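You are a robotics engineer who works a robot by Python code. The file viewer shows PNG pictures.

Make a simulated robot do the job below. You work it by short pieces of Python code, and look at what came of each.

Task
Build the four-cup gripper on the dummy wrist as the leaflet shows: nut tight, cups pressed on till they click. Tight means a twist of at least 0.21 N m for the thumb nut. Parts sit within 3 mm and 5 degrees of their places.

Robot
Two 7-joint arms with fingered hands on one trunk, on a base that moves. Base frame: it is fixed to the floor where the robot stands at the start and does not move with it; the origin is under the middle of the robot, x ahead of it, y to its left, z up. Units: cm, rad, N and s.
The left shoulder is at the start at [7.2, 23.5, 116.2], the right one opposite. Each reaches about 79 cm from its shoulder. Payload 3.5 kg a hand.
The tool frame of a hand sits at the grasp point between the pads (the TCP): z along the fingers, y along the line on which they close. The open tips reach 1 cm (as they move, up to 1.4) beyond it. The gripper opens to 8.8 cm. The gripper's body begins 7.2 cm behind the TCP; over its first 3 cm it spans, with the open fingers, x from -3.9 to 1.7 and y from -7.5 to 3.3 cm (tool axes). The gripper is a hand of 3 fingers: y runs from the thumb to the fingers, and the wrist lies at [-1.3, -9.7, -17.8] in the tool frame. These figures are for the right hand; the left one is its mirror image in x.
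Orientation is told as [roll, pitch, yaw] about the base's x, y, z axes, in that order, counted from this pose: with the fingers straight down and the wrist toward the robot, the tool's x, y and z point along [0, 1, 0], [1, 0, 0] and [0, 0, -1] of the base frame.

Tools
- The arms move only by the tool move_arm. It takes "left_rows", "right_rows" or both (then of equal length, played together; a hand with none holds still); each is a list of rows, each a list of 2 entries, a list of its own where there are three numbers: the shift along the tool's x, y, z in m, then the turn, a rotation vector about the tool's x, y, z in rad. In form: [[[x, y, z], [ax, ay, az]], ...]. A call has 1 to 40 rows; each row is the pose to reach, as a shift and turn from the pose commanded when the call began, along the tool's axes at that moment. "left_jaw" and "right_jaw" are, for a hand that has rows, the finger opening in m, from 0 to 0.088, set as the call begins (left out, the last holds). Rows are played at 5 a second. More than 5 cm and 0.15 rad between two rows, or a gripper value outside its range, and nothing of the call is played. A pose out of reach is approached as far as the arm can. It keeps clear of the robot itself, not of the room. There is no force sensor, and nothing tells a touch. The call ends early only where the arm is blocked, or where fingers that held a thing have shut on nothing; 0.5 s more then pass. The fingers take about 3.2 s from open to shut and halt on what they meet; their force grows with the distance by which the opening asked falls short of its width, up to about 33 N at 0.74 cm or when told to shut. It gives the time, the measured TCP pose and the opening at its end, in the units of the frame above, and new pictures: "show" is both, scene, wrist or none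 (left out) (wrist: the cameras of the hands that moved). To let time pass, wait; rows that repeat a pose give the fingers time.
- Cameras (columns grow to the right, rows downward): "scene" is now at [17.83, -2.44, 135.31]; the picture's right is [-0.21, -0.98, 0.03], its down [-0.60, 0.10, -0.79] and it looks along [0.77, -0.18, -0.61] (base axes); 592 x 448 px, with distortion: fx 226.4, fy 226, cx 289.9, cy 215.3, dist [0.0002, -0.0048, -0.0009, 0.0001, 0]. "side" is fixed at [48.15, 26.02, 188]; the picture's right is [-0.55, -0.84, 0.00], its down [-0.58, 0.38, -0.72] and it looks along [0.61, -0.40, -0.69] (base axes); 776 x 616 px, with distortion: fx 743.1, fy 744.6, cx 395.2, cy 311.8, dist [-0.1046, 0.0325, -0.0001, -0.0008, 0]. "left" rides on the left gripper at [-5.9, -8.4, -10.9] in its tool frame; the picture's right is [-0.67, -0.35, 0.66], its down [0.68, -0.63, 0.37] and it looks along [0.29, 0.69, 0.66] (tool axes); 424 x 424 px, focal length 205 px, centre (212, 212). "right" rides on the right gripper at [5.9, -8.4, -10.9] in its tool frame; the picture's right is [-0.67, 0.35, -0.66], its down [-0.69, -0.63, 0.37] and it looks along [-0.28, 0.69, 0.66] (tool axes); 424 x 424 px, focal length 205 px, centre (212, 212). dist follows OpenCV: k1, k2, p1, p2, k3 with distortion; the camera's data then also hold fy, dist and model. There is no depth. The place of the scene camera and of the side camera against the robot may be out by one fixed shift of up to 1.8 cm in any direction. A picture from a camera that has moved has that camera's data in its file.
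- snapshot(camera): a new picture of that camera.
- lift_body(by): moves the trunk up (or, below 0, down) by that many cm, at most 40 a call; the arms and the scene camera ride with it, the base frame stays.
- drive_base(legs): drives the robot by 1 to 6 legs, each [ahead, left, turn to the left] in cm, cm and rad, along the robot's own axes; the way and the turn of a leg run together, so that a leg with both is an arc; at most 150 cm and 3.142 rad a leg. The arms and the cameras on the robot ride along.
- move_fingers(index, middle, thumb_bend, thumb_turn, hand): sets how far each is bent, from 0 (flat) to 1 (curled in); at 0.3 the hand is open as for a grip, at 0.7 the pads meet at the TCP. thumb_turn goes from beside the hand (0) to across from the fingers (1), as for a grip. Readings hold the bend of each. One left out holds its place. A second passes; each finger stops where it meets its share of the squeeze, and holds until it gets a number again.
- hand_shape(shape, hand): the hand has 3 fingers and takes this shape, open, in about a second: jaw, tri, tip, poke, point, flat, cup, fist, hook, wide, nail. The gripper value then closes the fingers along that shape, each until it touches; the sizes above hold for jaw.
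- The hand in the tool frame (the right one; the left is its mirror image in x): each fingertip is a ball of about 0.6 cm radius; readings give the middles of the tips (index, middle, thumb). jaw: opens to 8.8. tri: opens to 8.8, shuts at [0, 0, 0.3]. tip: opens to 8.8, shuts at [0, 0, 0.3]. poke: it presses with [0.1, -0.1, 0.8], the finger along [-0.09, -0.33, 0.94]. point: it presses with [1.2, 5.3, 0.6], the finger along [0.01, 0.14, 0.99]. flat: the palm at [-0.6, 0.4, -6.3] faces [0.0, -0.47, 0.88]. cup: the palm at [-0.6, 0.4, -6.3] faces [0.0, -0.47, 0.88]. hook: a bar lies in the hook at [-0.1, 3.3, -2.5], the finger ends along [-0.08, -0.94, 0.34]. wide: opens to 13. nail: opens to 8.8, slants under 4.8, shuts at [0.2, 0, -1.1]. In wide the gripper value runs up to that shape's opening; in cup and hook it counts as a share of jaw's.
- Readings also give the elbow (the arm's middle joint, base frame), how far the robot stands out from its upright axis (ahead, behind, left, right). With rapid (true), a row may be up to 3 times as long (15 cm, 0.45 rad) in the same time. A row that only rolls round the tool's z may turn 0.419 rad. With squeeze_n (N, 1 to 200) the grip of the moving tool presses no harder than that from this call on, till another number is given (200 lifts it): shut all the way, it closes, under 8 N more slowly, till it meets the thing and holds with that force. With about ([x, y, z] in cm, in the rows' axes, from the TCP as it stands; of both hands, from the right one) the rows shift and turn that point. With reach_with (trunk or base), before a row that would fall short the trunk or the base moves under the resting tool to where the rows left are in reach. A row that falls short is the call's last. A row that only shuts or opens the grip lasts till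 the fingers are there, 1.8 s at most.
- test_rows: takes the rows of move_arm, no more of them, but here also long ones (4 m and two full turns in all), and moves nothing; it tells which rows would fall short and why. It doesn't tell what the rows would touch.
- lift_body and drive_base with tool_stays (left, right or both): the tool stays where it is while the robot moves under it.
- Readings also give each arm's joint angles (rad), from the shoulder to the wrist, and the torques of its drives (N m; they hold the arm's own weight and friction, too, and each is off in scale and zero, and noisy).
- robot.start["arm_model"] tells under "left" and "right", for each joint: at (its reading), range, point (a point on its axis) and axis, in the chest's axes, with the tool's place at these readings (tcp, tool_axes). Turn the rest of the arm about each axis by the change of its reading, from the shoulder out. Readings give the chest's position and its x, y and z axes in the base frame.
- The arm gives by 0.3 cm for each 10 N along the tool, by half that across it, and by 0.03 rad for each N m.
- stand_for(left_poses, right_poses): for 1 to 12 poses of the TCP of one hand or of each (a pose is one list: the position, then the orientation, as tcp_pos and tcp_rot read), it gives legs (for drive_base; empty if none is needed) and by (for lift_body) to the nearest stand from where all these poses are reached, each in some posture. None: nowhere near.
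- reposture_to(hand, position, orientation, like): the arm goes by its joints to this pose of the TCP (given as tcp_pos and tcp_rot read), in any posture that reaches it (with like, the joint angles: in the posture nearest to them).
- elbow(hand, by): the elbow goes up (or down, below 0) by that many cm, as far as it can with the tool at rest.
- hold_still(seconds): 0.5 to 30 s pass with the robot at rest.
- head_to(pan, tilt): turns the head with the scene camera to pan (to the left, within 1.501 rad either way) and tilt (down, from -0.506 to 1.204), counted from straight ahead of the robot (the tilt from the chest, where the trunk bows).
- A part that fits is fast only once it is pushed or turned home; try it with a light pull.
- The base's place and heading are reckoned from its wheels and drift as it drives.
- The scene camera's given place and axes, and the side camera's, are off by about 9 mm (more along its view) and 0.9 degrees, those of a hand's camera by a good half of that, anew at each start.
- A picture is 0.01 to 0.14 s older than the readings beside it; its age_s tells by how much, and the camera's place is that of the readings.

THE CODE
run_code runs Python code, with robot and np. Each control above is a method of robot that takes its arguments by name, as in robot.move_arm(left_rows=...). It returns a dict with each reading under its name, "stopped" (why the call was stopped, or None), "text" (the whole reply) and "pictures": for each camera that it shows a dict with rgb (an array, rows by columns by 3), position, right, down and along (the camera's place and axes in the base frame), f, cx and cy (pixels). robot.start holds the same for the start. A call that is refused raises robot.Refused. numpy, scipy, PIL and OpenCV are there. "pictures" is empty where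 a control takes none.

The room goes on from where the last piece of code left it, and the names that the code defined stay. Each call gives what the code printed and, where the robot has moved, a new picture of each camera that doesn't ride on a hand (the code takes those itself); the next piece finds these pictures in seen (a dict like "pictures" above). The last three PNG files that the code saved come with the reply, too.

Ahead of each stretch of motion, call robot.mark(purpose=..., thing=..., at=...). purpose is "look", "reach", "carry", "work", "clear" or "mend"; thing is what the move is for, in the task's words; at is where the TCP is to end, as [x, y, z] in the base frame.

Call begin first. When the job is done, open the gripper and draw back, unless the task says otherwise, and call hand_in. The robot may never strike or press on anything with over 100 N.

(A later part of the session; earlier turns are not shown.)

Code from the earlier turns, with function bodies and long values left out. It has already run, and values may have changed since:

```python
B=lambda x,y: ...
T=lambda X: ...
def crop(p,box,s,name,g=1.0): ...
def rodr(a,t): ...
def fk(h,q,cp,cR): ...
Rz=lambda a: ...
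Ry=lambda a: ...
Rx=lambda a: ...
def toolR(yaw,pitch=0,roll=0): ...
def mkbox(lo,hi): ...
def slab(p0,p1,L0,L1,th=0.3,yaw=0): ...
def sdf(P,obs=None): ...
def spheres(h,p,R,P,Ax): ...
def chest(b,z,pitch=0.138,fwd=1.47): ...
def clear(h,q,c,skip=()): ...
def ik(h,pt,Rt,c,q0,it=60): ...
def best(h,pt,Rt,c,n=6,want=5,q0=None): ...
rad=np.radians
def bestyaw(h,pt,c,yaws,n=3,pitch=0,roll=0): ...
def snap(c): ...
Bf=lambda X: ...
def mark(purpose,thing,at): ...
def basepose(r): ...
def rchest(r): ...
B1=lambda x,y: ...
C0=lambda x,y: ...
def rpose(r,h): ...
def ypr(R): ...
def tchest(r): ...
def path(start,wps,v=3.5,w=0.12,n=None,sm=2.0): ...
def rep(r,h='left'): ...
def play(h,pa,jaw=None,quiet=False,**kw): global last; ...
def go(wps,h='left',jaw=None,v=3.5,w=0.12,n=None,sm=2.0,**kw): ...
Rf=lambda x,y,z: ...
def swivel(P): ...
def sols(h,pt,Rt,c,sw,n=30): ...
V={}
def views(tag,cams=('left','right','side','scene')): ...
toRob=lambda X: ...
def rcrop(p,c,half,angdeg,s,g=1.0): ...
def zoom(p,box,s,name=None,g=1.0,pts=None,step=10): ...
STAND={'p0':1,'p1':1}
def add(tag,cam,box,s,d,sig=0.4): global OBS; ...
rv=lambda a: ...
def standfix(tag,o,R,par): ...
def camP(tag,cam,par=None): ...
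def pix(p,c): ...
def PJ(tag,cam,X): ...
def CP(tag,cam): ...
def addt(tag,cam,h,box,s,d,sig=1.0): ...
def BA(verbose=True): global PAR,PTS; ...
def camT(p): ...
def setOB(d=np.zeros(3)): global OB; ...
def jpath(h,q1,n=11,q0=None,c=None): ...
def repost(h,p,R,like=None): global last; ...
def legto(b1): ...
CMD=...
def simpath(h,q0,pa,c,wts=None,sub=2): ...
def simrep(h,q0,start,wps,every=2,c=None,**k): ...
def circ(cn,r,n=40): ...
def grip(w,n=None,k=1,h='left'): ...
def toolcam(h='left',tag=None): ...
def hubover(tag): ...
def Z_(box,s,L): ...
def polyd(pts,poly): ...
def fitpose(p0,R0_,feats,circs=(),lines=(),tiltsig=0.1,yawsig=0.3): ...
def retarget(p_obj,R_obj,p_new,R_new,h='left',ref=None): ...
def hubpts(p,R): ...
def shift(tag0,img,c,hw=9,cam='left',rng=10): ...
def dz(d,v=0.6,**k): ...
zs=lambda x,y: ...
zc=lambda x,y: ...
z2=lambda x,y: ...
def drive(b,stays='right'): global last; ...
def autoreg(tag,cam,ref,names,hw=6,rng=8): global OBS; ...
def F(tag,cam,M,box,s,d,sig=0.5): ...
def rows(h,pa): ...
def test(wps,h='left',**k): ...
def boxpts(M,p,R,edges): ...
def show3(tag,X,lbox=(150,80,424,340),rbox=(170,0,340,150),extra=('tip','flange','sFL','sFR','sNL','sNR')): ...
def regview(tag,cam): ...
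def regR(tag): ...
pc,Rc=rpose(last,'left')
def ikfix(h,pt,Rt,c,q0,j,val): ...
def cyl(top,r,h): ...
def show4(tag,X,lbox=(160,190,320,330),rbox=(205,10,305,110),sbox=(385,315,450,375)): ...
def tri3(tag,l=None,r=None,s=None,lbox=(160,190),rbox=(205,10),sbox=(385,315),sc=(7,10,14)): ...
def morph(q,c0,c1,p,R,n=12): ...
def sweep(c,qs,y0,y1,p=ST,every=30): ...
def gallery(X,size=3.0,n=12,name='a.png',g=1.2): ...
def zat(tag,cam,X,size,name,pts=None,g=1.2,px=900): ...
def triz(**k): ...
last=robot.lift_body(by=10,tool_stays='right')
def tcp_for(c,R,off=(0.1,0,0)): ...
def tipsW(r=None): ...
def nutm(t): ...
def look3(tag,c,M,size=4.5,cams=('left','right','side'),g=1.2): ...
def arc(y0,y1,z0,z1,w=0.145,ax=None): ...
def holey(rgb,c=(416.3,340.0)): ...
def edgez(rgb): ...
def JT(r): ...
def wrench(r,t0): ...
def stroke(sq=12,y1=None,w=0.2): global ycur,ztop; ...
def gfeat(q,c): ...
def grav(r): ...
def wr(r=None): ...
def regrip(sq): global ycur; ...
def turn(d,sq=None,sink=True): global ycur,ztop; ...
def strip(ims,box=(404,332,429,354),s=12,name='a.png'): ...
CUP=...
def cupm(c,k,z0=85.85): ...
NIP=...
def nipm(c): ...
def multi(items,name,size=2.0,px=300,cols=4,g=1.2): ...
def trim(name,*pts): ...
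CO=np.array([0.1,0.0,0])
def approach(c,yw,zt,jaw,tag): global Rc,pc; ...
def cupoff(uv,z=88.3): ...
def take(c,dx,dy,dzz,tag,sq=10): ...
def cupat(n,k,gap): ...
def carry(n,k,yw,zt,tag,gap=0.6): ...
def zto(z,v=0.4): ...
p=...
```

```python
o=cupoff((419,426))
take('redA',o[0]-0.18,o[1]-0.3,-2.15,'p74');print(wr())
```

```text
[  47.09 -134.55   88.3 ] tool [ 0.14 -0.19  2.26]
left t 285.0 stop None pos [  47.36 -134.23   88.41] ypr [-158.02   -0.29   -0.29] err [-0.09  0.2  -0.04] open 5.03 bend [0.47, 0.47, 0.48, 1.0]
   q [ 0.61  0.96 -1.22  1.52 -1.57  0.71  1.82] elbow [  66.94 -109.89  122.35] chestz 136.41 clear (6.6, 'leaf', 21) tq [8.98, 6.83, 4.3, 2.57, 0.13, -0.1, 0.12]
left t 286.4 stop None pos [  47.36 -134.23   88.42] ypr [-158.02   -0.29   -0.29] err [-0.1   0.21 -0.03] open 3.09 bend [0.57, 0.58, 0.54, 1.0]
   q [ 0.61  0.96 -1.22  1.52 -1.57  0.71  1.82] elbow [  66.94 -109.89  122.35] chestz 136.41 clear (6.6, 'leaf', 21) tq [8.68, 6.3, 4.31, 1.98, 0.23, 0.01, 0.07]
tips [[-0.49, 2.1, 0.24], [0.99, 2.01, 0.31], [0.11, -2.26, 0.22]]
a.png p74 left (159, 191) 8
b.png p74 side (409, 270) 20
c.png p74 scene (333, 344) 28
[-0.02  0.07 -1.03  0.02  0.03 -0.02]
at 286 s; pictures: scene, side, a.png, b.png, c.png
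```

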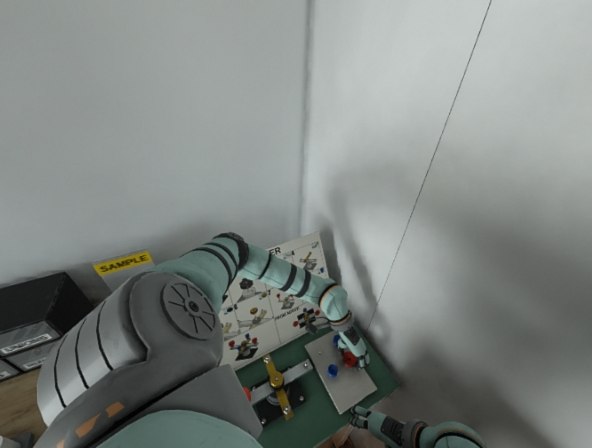

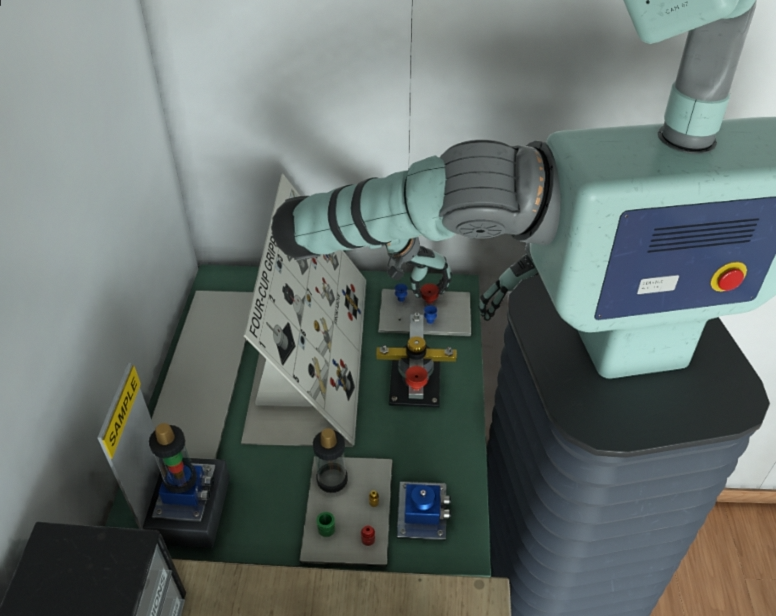

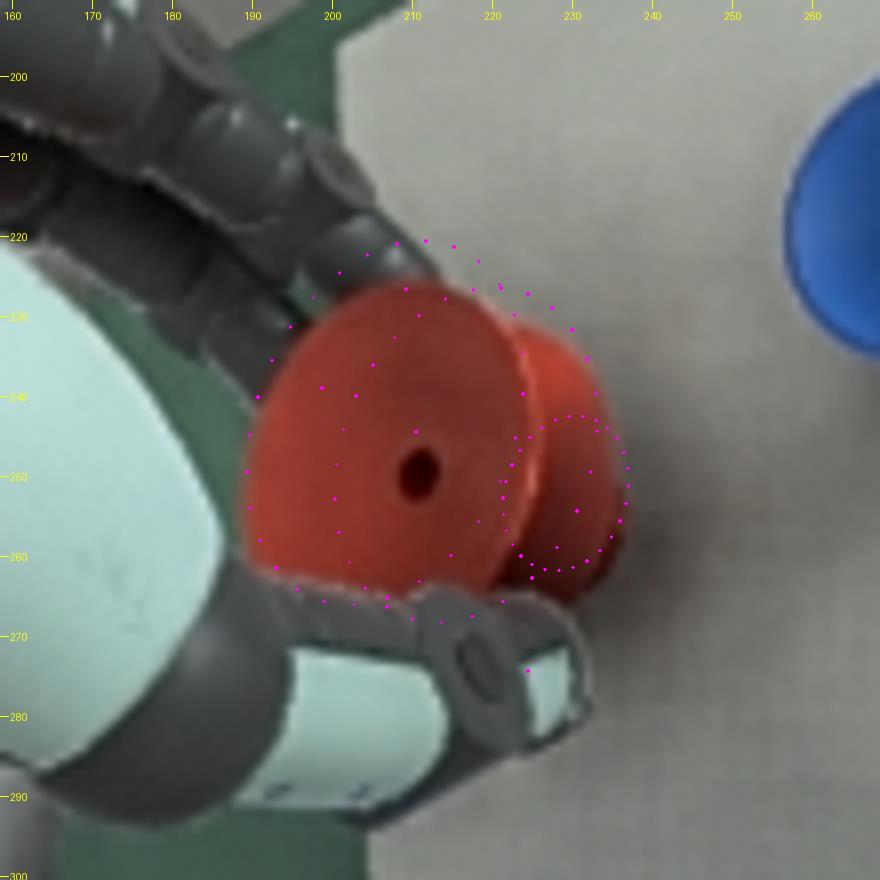

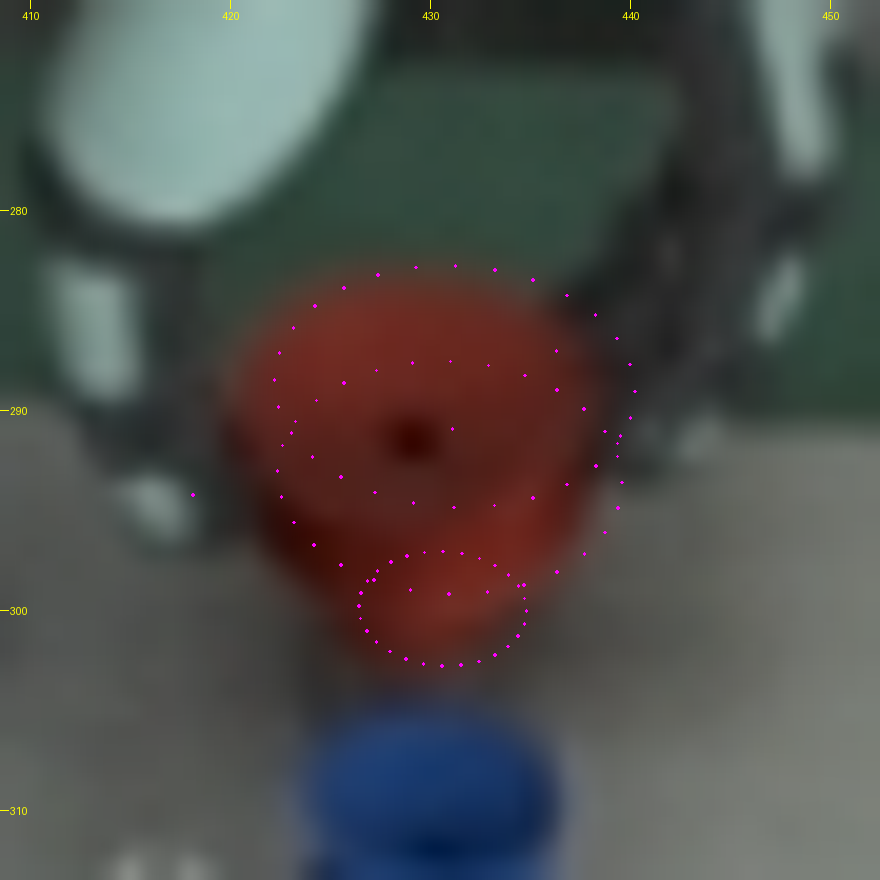

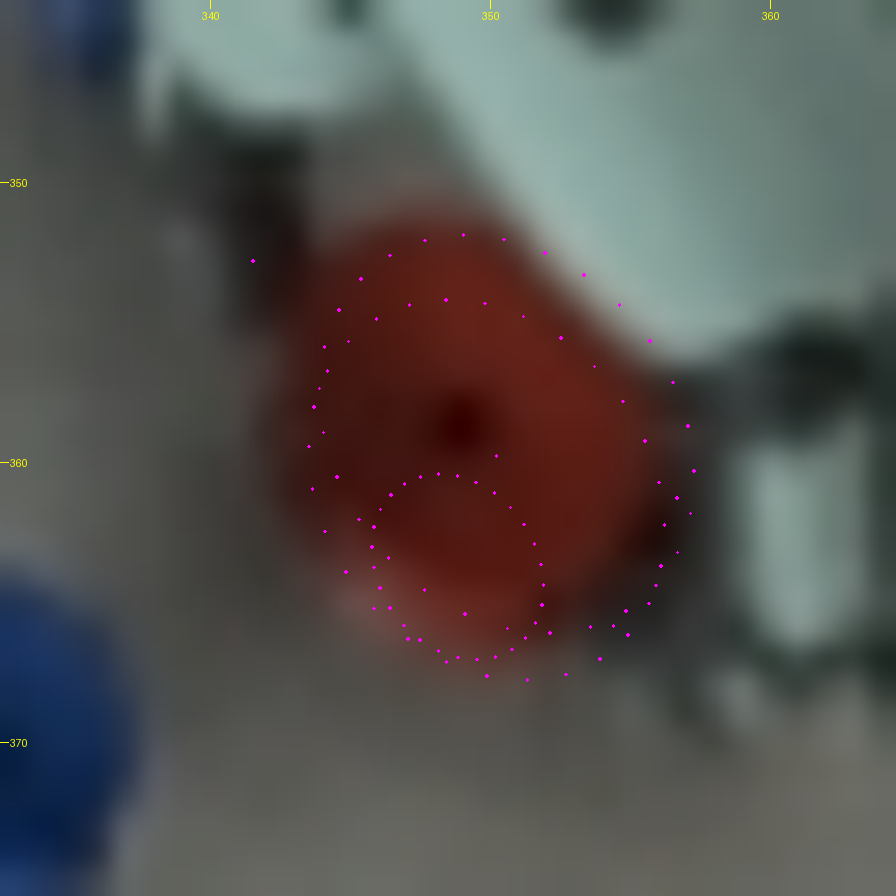

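```python
xh=triz(a=(419,474),b=(411,440),c=(461,424))
d=np.r_[(CUP['redA']-xh)[:2],0];print(d)
mark('mend','red cup',CMD['left'][0]+d)
dz(d*0.92,v=0.2,jaw=3.9)
grip(0,10)
look3('p75',CUP['redA']-[0,0,0.5],np.vstack([cupm(CUP['redA'],'r'),tipsW()]),4.5,('left','side','scene'))
```

```text
[  47.33 -134.42   88.23] [0.08, 0.04, 0.04]
[-0.42 -0.05  0.  ]
left t 287.5 stop None pos [  46.98 -134.13   88.51] ypr [-158.02   -0.29   -0.29] err [-0.09  0.35  0.06] open 3.84 bend [0.52, 0.52, 0.53, 1.0]
   q [ 0.61  0.95 -1.23  1.53 -1.58  0.71  1.84] elbow [  67.04 -109.96  121.93] chestz 136.41 clear (6.7, 'leaf', 21) tq [9.17, 6.24, 4.55, 2.18, 0.23, -0.04, 0.05]
left t 288.7 stop None pos [  46.99 -134.14   88.5 ] ypr [-158.02   -0.29   -0.29] err [-0.08  0.34  0.05] open 3.06 bend [0.57, 0.57, 0.55, 1.0]
   q [ 0.61  0.95 -1.23  1.53 -1.58  0.71  1.84] elbow [  67.04 -109.96  121.93] chestz 136.41 clear (6.7, 'leaf', 21) tq [9.35, 6.34, 4.47, 2.4, 0.22, -0.04, 0.11]
tips [[-0.48, 2.06, 0.27], [0.88, 2.04, 0.28], [0.0, -2.14, 0.27]]
a.png p75 left (158, 194) 8
b.png p75 side (409, 270) 20
c.png p75 scene (333, 344) 28
at 289 s; pictures: scene, side, a.png, b.png, c.png
```

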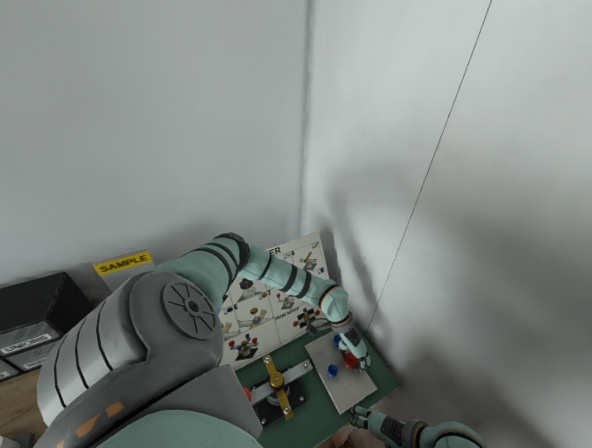

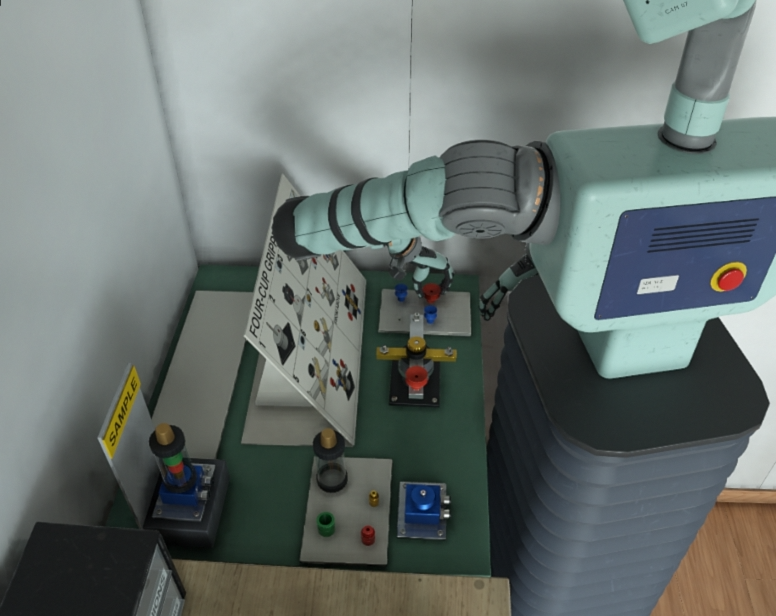

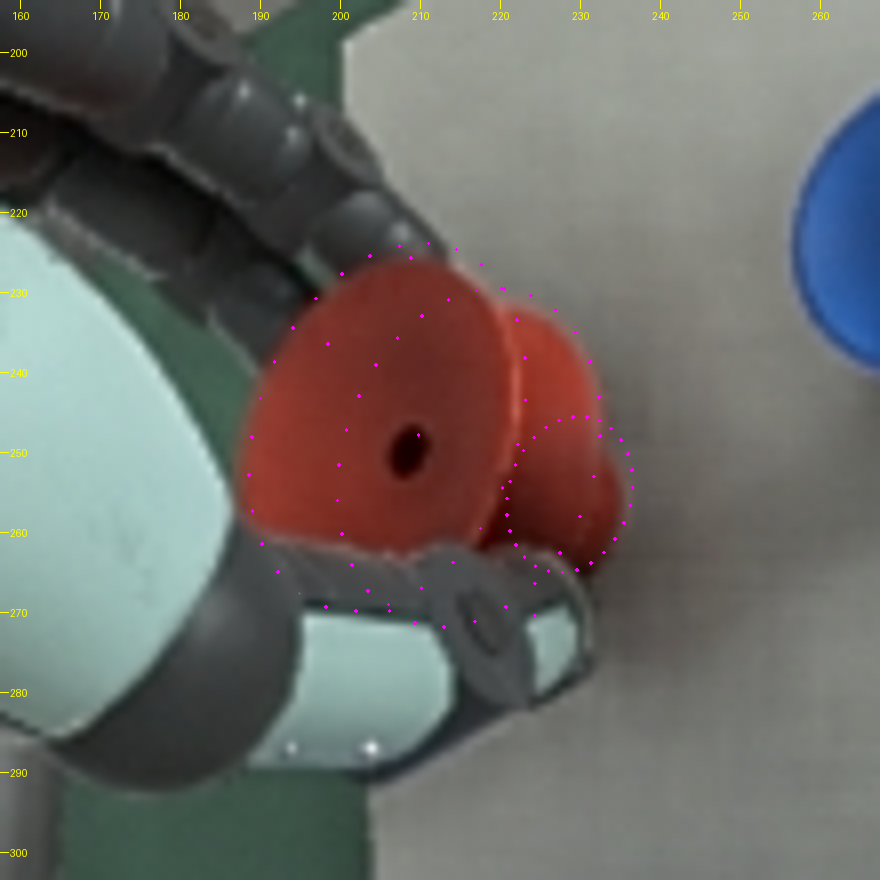

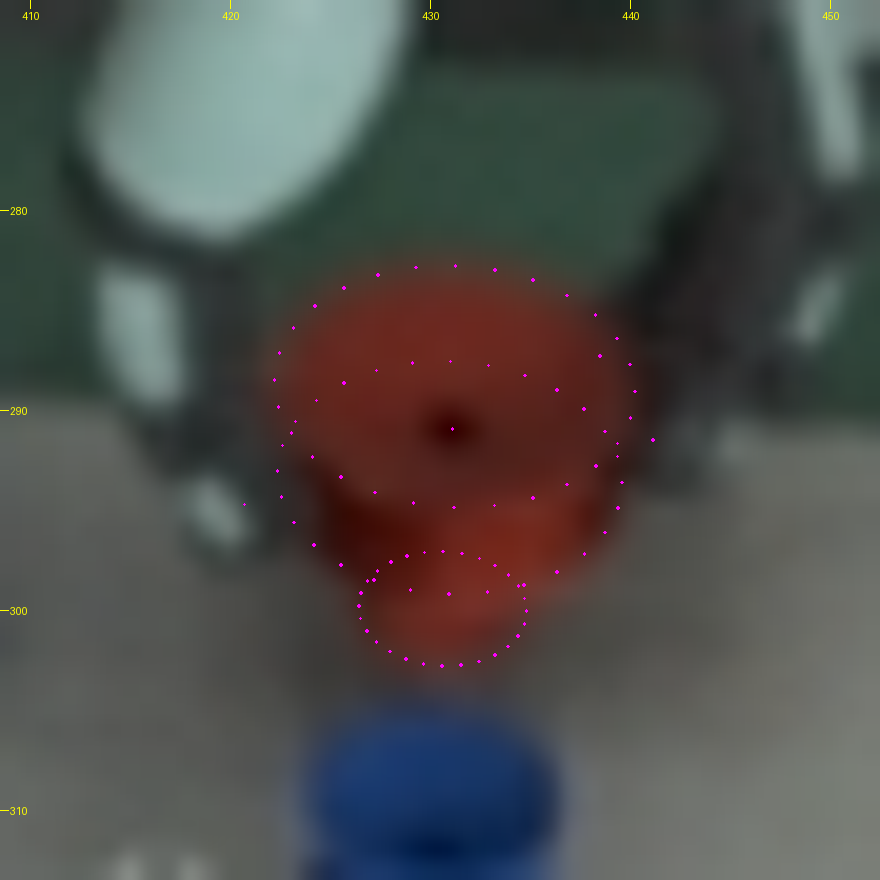

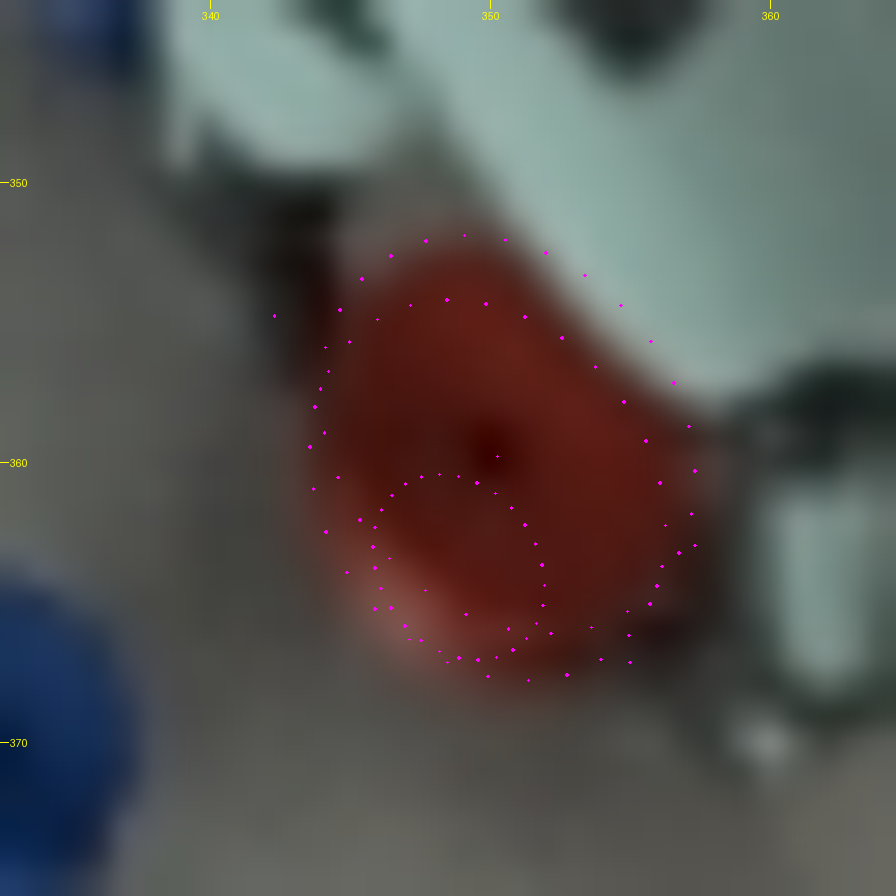

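```python
p,R=CMD['left'];HO=R.T@(CUP['redA']+[0.05,0,0.12]-p);print(HO)
carry('sR','r',-165,98.6,'p76',gap=0.4);print(shift('p75',V['p76']['left'],(208,250)))
```

```text
[-0.05  0.1   0.03]
every row is in reach
left t 291.1 stop None pos [  50.01 -121.61   97.24] ypr [-164.95    0.06   -0.34] err [0.03 0.03 0.04] open 2.95 bend [0.57, 0.57, 0.56, 1.0]
   q [ 0.49  1.44 -1.22  2.1  -1.54  0.64  1.84] elbow [  72.34 -100.91  131.98] chestz 136.32 clear (9.7, 'leaf', 13) tq [6.46, 7.8, 3.72, 2.07, 0.15, 0.02, 0.13]
lBL [-0.75  0.25] 0.98; sNL [-1.  0.] 0.96; sNR [-1.25  0.25] 0.84; sFR [-0.5  0. ] 0.82; picL [-1.    0.25] 0.99; 
reg p76 right 0.7 [-0.79  1.09 -0.13 -0.77 -0.51 -0.43]
a.png p76 left (174, 207) 9
b.png p76 right (259, 87) 13
c.png p76 side (394, 286) 20
(array([0.5 , 0.75]), 0.98)
at 291 s; pictures: scene, side, a.png, b.png, c.png
```

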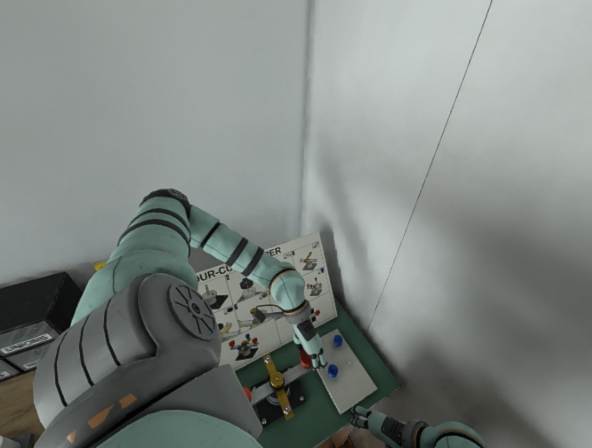

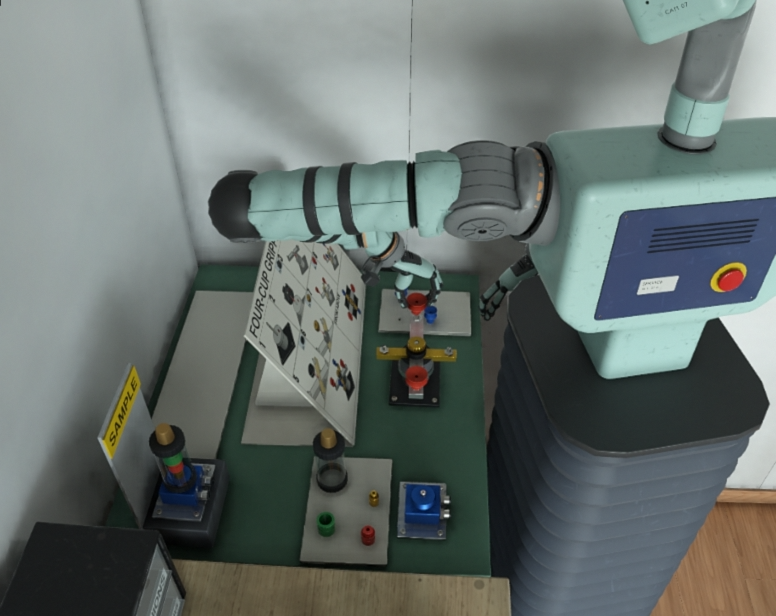

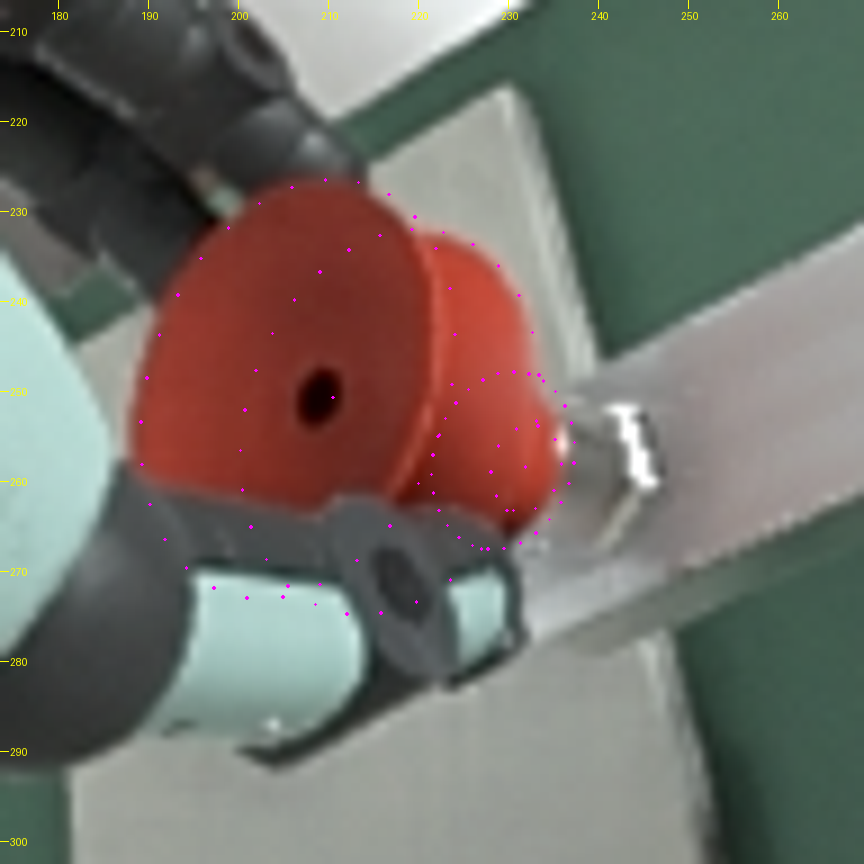

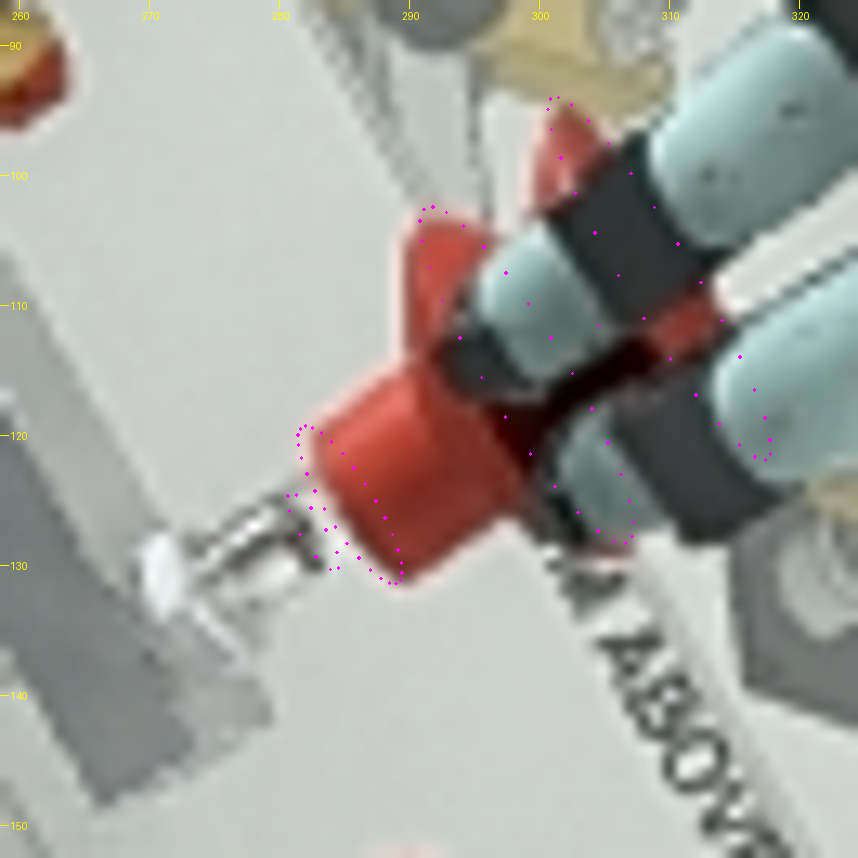

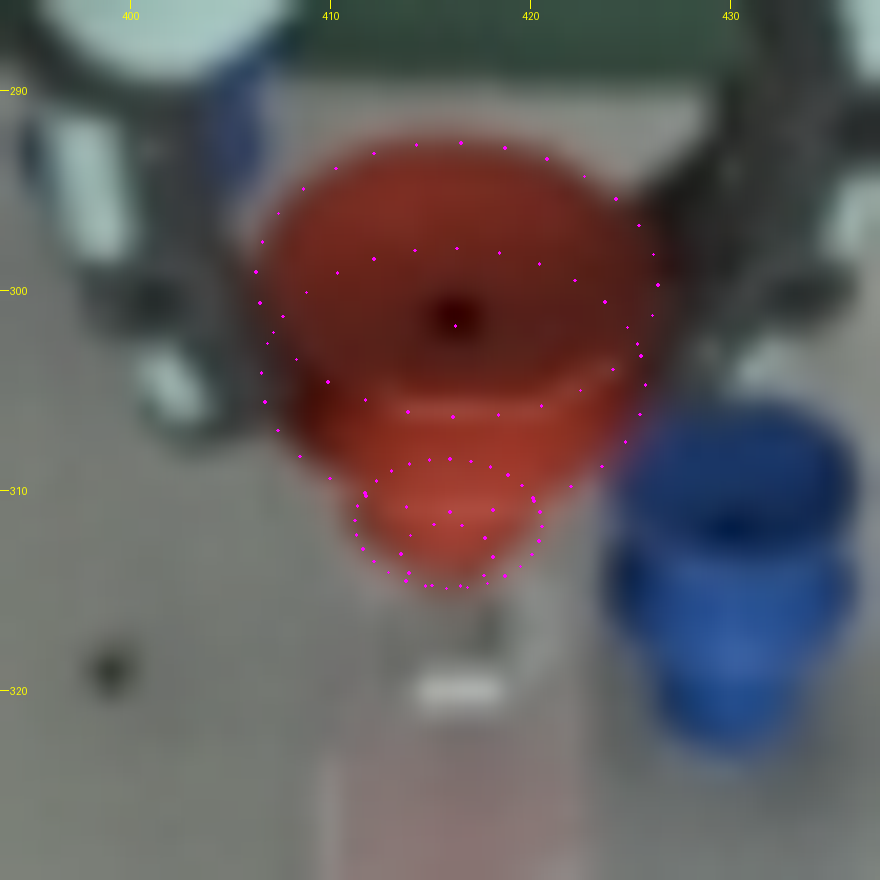

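```python
p=CMD['left'][0].copy();d=np.array([-0.12,0.08,0])
play('left',[(p+d*f+[0,0,z],CMD['left'][1]) for f,z in ((0.7,-0.05),(1,-0.15),(1,-0.35),(1,-0.6),(1,-0.85))]);print(wr())
NIP['sR'][0]=49.77
look3('p77',NIP['sR']+[0,0,0.8],cupat('sR','r',-0.3),4.0);print(shift('p76',V['p77']['left'],(208,250)))
```

```text
left t 292.6 stop None pos [  49.91 -121.5    96.28] ypr [-164.95    0.06   -0.34] err [ 0.05  0.06 -0.07] open 2.96 bend [0.57, 0.57, 0.56, 1.0]
   q [ 0.48  1.41 -1.23  2.08 -1.56  0.63  1.84] elbow [  72.27 -101.17  131.78] chestz 136.32 clear (9.2, 'leaf', 13) tq [5.64, 7.93, 3.59, 2.11, 0.16, -0.14, 0.12]
[-0.58 -0.55 -2.31  0.01 -0.    0.06]
lBL [-0.5   0.25] 0.98; sNL [-1.  0.] 0.96; sNR [-1.25  0.25] 0.88; sFR [-0.5  0. ] 0.85; picL [-1.    0.25] 0.99; 
reg p77 right 0.9 [-0.71  1.17 -0.12 -0.83 -0.53 -0.57]
a.png p77 left (170, 204) 9
b.png p77 right (255, 90) 13
c.png p77 side (394, 288) 20
(array([ 0.  , -0.25]), 0.99)
at 293 s; pictures: scene, side, a.png, b.png, c.png
```

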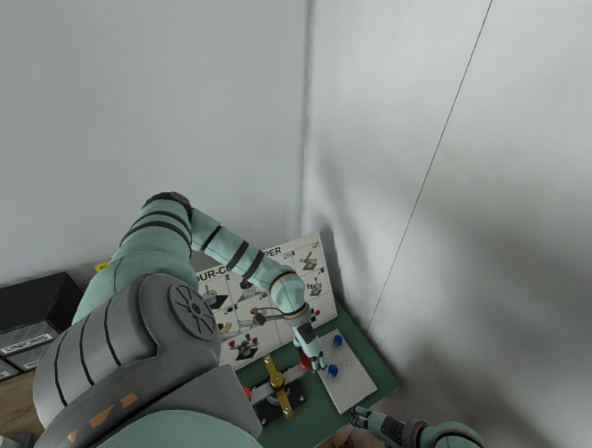

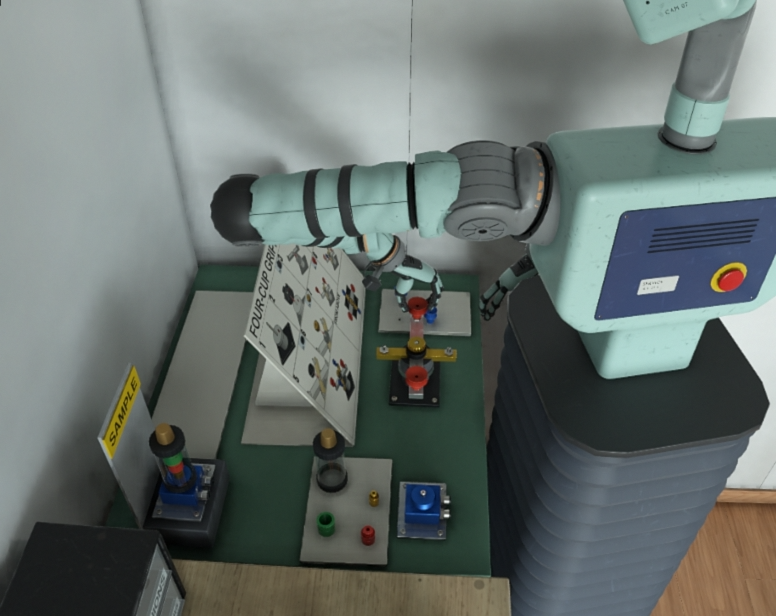

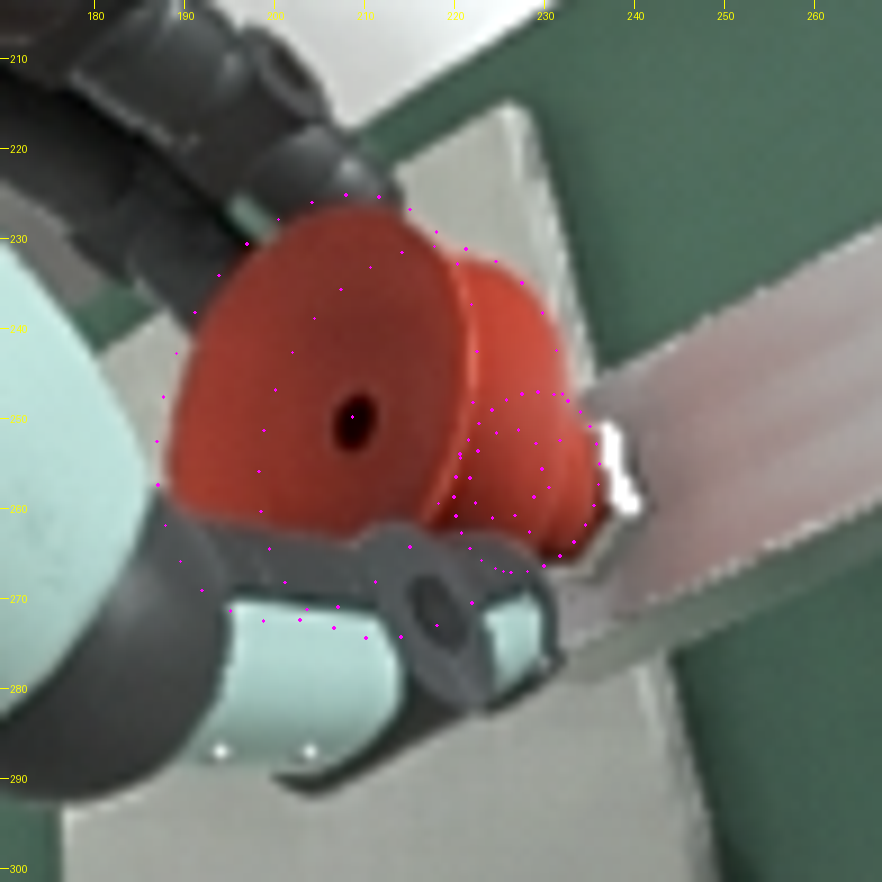

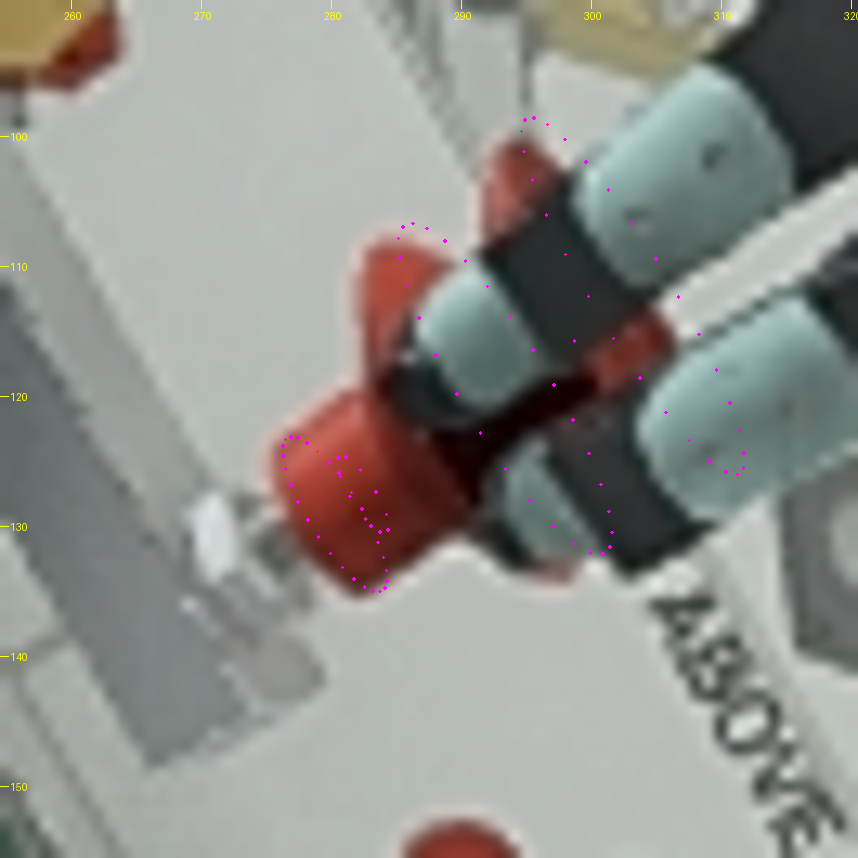

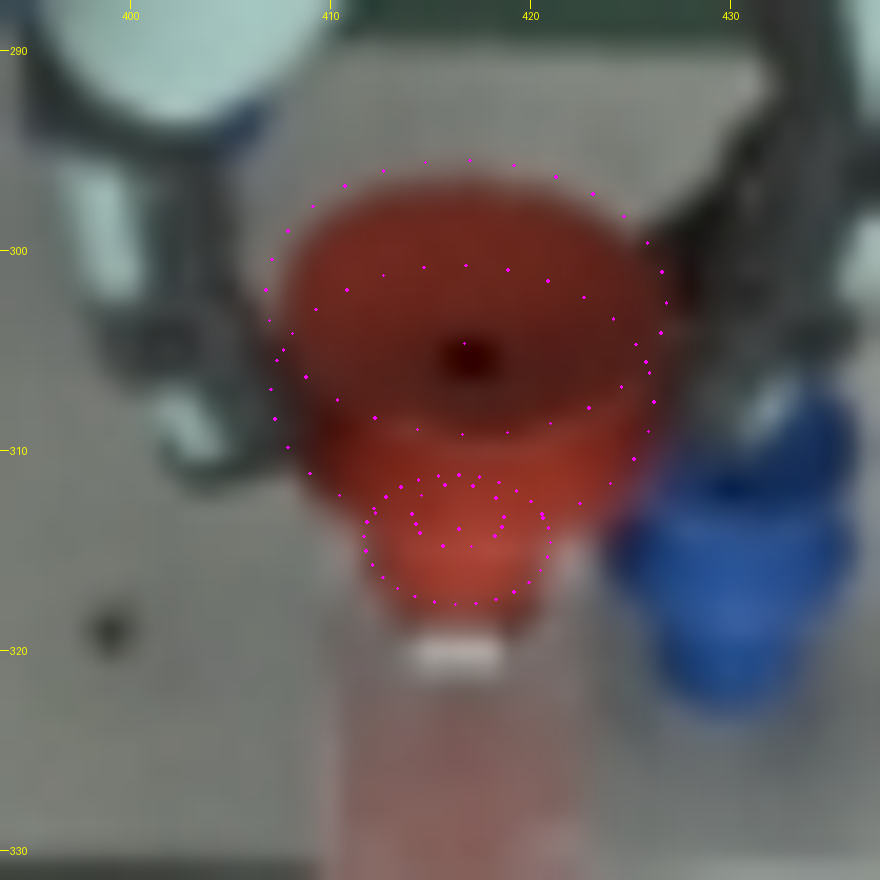

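```python
def press(n,k,d0,tag0,tag,fmax=22):
    nm=('red' if k=='r' else 'blue')+' cup';RN=[]
    mark('work',nm,CMD['left'][0]-[0,0,d0])
    dz(-d0,v=0.35,quiet=True,jaw=0,squeeze_n=20)
    for i in range(3):
        w_=wr();s_=shift(tag0,snap('left'),(209,250));print(round(CMD['left'][0][2],2),rpose(last,'left')[0],w_,last['left_opening'],s_,last['stopped'])
        if w_[2]<-fmax or last['stopped'] or i==2 or s_[0][0]<-6: break
        dz(-min(0.4,max(0.15,(fmax+2+w_[2])/22)),v=0.3,quiet=True)
    views(tag+'a');STAND[tag+'a']=4
    return w_[2]
def pull(n,tag,f):
    z=rpose(last,'left')[0][2];dz(-f*0.033,v=0.4,jaw=0,squeeze_n=1.5,quiet=True);print(rpose(last,'left')[0],wr())
    views(tag+'b');STAND[tag+'b']=4
    dz(0.45,v=0.2,quiet=True);print(rpose(last,'left')[0],wr(),last['left_opening'])
    views(tag+'c');STAND[tag+'c']=4
    us=PJ(tag+'a','side',(NIP[n]+[0,0,1.2])[None])[0];u,v_=PJ(tag+'a','right',NIP[n][None])[0].astype(int)
    for t in 'abc': print(shift(tag+'a',V[tag+t]['left'],(207,250)),shift(tag+'a',V[tag+t]['side'],us,5,'side',5))
    strip([(t,V[tag+t]['right']['rgb']) for t in 'abc'],(u-20,v_-18,u+16,v_+18),10,'a.png')
f=press('sR','r',1.6,'p76','p78')
if f<-20: pull('sR','p78',f)
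```

```text
94.75 [  49.73 -121.42   95.67] [ -4.27  -2.07 -24.99   0.01  -0.01  -0.02] 2.81 (array([-2.75, -0.25]), 0.98) None
[  49.84 -121.41   95.8 ] [ 0.17 -2.19 -5.55 -0.01 -0.04  0.04]
[  49.79 -121.46   95.9 ] [ 1.3  -1.15  3.68 -0.01  0.01  0.01] 2.97
(array([0., 0.]), 1.0) (array([0., 0.]), 1.0)
(array([ 0.75, -0.25]), 0.99) (array([0., 0.]), 0.99)
(array([3. , 0.5]), 0.98) (array([0., 0.]), 0.99)
at 297 s; pictures: scene, side, a.png
```

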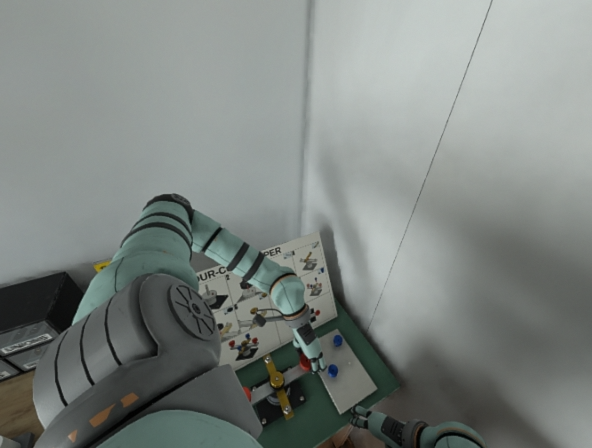

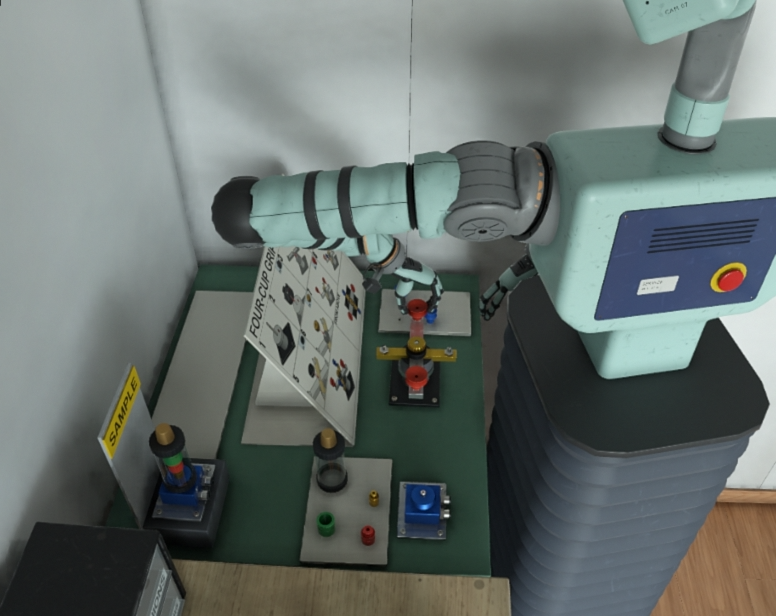

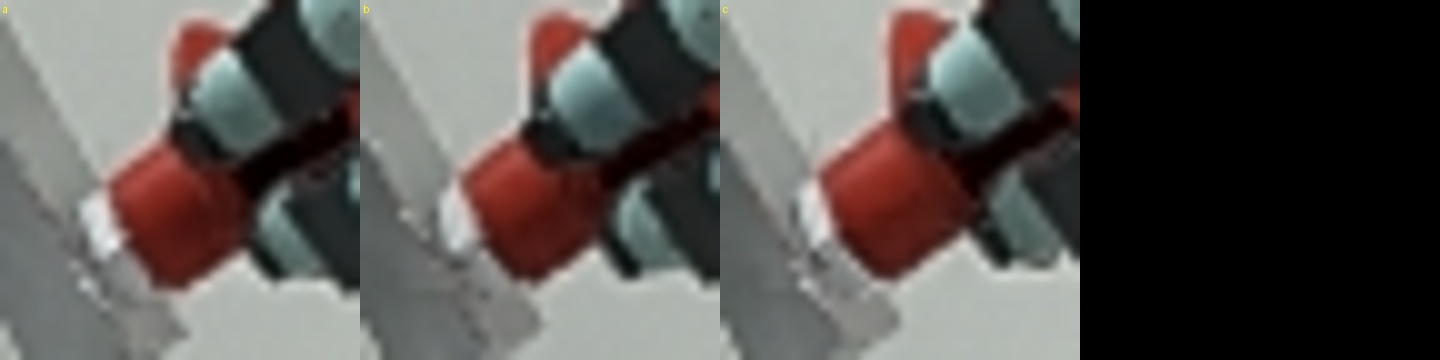

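```python
q=np.array(last['left_joint angles']);e=CMD['left']
for c,n,y1,y2 in [('blueA','gF',-203,-172),('blueB','gN',-175,-180)]:
    print('==',c,n);R1,R2=toolR(rad(y1)),toolR(rad(y2));pc=np.r_[CUP[c][:2],88.35];pp=np.r_[NIP[n][:2],95.0]
    q,e=simrep('left',q,e,[(np.r_[e[0][:2],99.5],None),(np.r_[pc[:2],99.5],R1),(pc,R1)],every=0)
    q,e=simrep('left',q,e,[(np.r_[pc[:2],101],None),(np.r_[pp[:2],101],R2),(pp,R2)],every=0)
mark('clear','red cup',CMD['left'][0]+[0,0,3])
grip(4.8,10)
CB=np.array([0.15,-0.15,0])
def approach(c,yw,zt,jaw,tag):
    global Rc,pc
    Rc=toolR(rad(yw));pc=np.r_[CUP[c][:2],88.3]-Rc@CO+CB;p=CMD['left'][0].copy();d=pc-p;d[2]=0;d/=np.linalg.norm(d)
    W_=[(np.r_[p[:2],zt-1.5],None),(np.r_[p[:2],zt]+1.5*d,None),(np.r_[pc[:2],zt-1]-0.7*d,Rc),(pc+[0,0,2.3],Rc)]
    if not test(W_+[(pc,Rc)]): return
    mark('reach',('red' if c[0]=='r' else 'blue')+' cup',pc)
    go(W_,jaw=jaw,v=2.6,sm=1.0)
    look3(tag,CUP[c]+[0,0,0.5],np.vstack([cupm(CUP[c],c[0]),tipsW()]),4.5,('left','side','scene'))
approach('blueA',-203,99.5,None,'p79')
```

```text
== blueA gF
min clear (6.2, 'wall', 18) limit margins [1.65 1.11 1.19 0.4  1.3  1.61 1.16] max step [0.06 0.06 0.03 0.1  0.02 0.11 0.13] end [ 0.73  0.91 -1.38  1.46 -1.55  1.18  1.  ]
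min clear (4.1, 'leaf', 18) limit margins [1.48 0.87 1.19 0.34 1.3  1.6  1.65] max step [0.11 0.12 0.03 0.1  0.12 0.13 0.07] end [ 0.33  1.59 -1.27  2.04 -1.19  0.63  1.23]
== blueB gN
min clear (3.3, 'leaf', 18) limit margins [1.49 0.9  1.3  0.39 1.49 1.79 1.57] max step [0.08 0.09 0.02 0.11 0.05 0.07 0.06] end [ 0.7   0.93 -1.27  1.25 -1.35  1.04  1.16]
min clear (4.0, 'leaf', 18) limit margins [1.64 1.07 1.15 0.15 0.98 1.78 1.05] max step [0.05 0.07 0.03 0.13 0.11 0.07 0.09] end [ 0.49  1.37 -1.42  2.25 -1.88  0.62  1.93]
left t 298.0 stop None pos [  49.82 -121.49   96.  ] ypr [-164.95    0.06   -0.34] err [-0.03  0.07 -0.02] open 4.85 bend [0.48, 0.48, 0.49, 1.0]
   q [ 0.48  1.41 -1.23  2.07 -1.56  0.63  1.84] elbow [  72.21 -101.11  131.44] chestz 136.3 clear (9.0, 'leaf', 13) tq [5.79, 7.87, 3.91, 2.24, 0.21, -0.05, 0.1]
tips [[-0.51, 2.95, 0.44], [0.97, 3.01, 0.33], [0.03, -3.09, 0.31]]
every row is in reach
left t 300.9 stop None pos [  47.22 -128.41   90.62] ypr [157.    -0.4    0.06] err [0.05 0.13 0.02] open 4.83 bend [0.48, 0.48, 0.48, 1.0]
   q [ 0.75  0.98 -1.36  1.56 -1.56  1.19  1.04] elbow [  67.25 -112.51  124.43] chestz 136.23 clear (6.5, 'wall', 18) tq [10.06, 6.66, 4.63, 2.1, 0.3, 0.13, 0.08]
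a.png p79 left (172, 200) 8
b.png p79 side (407, 286) 19
c.png p79 scene (316, 353) 28
at 301 s; pictures: scene, side, a.png, b.png, c.png
```

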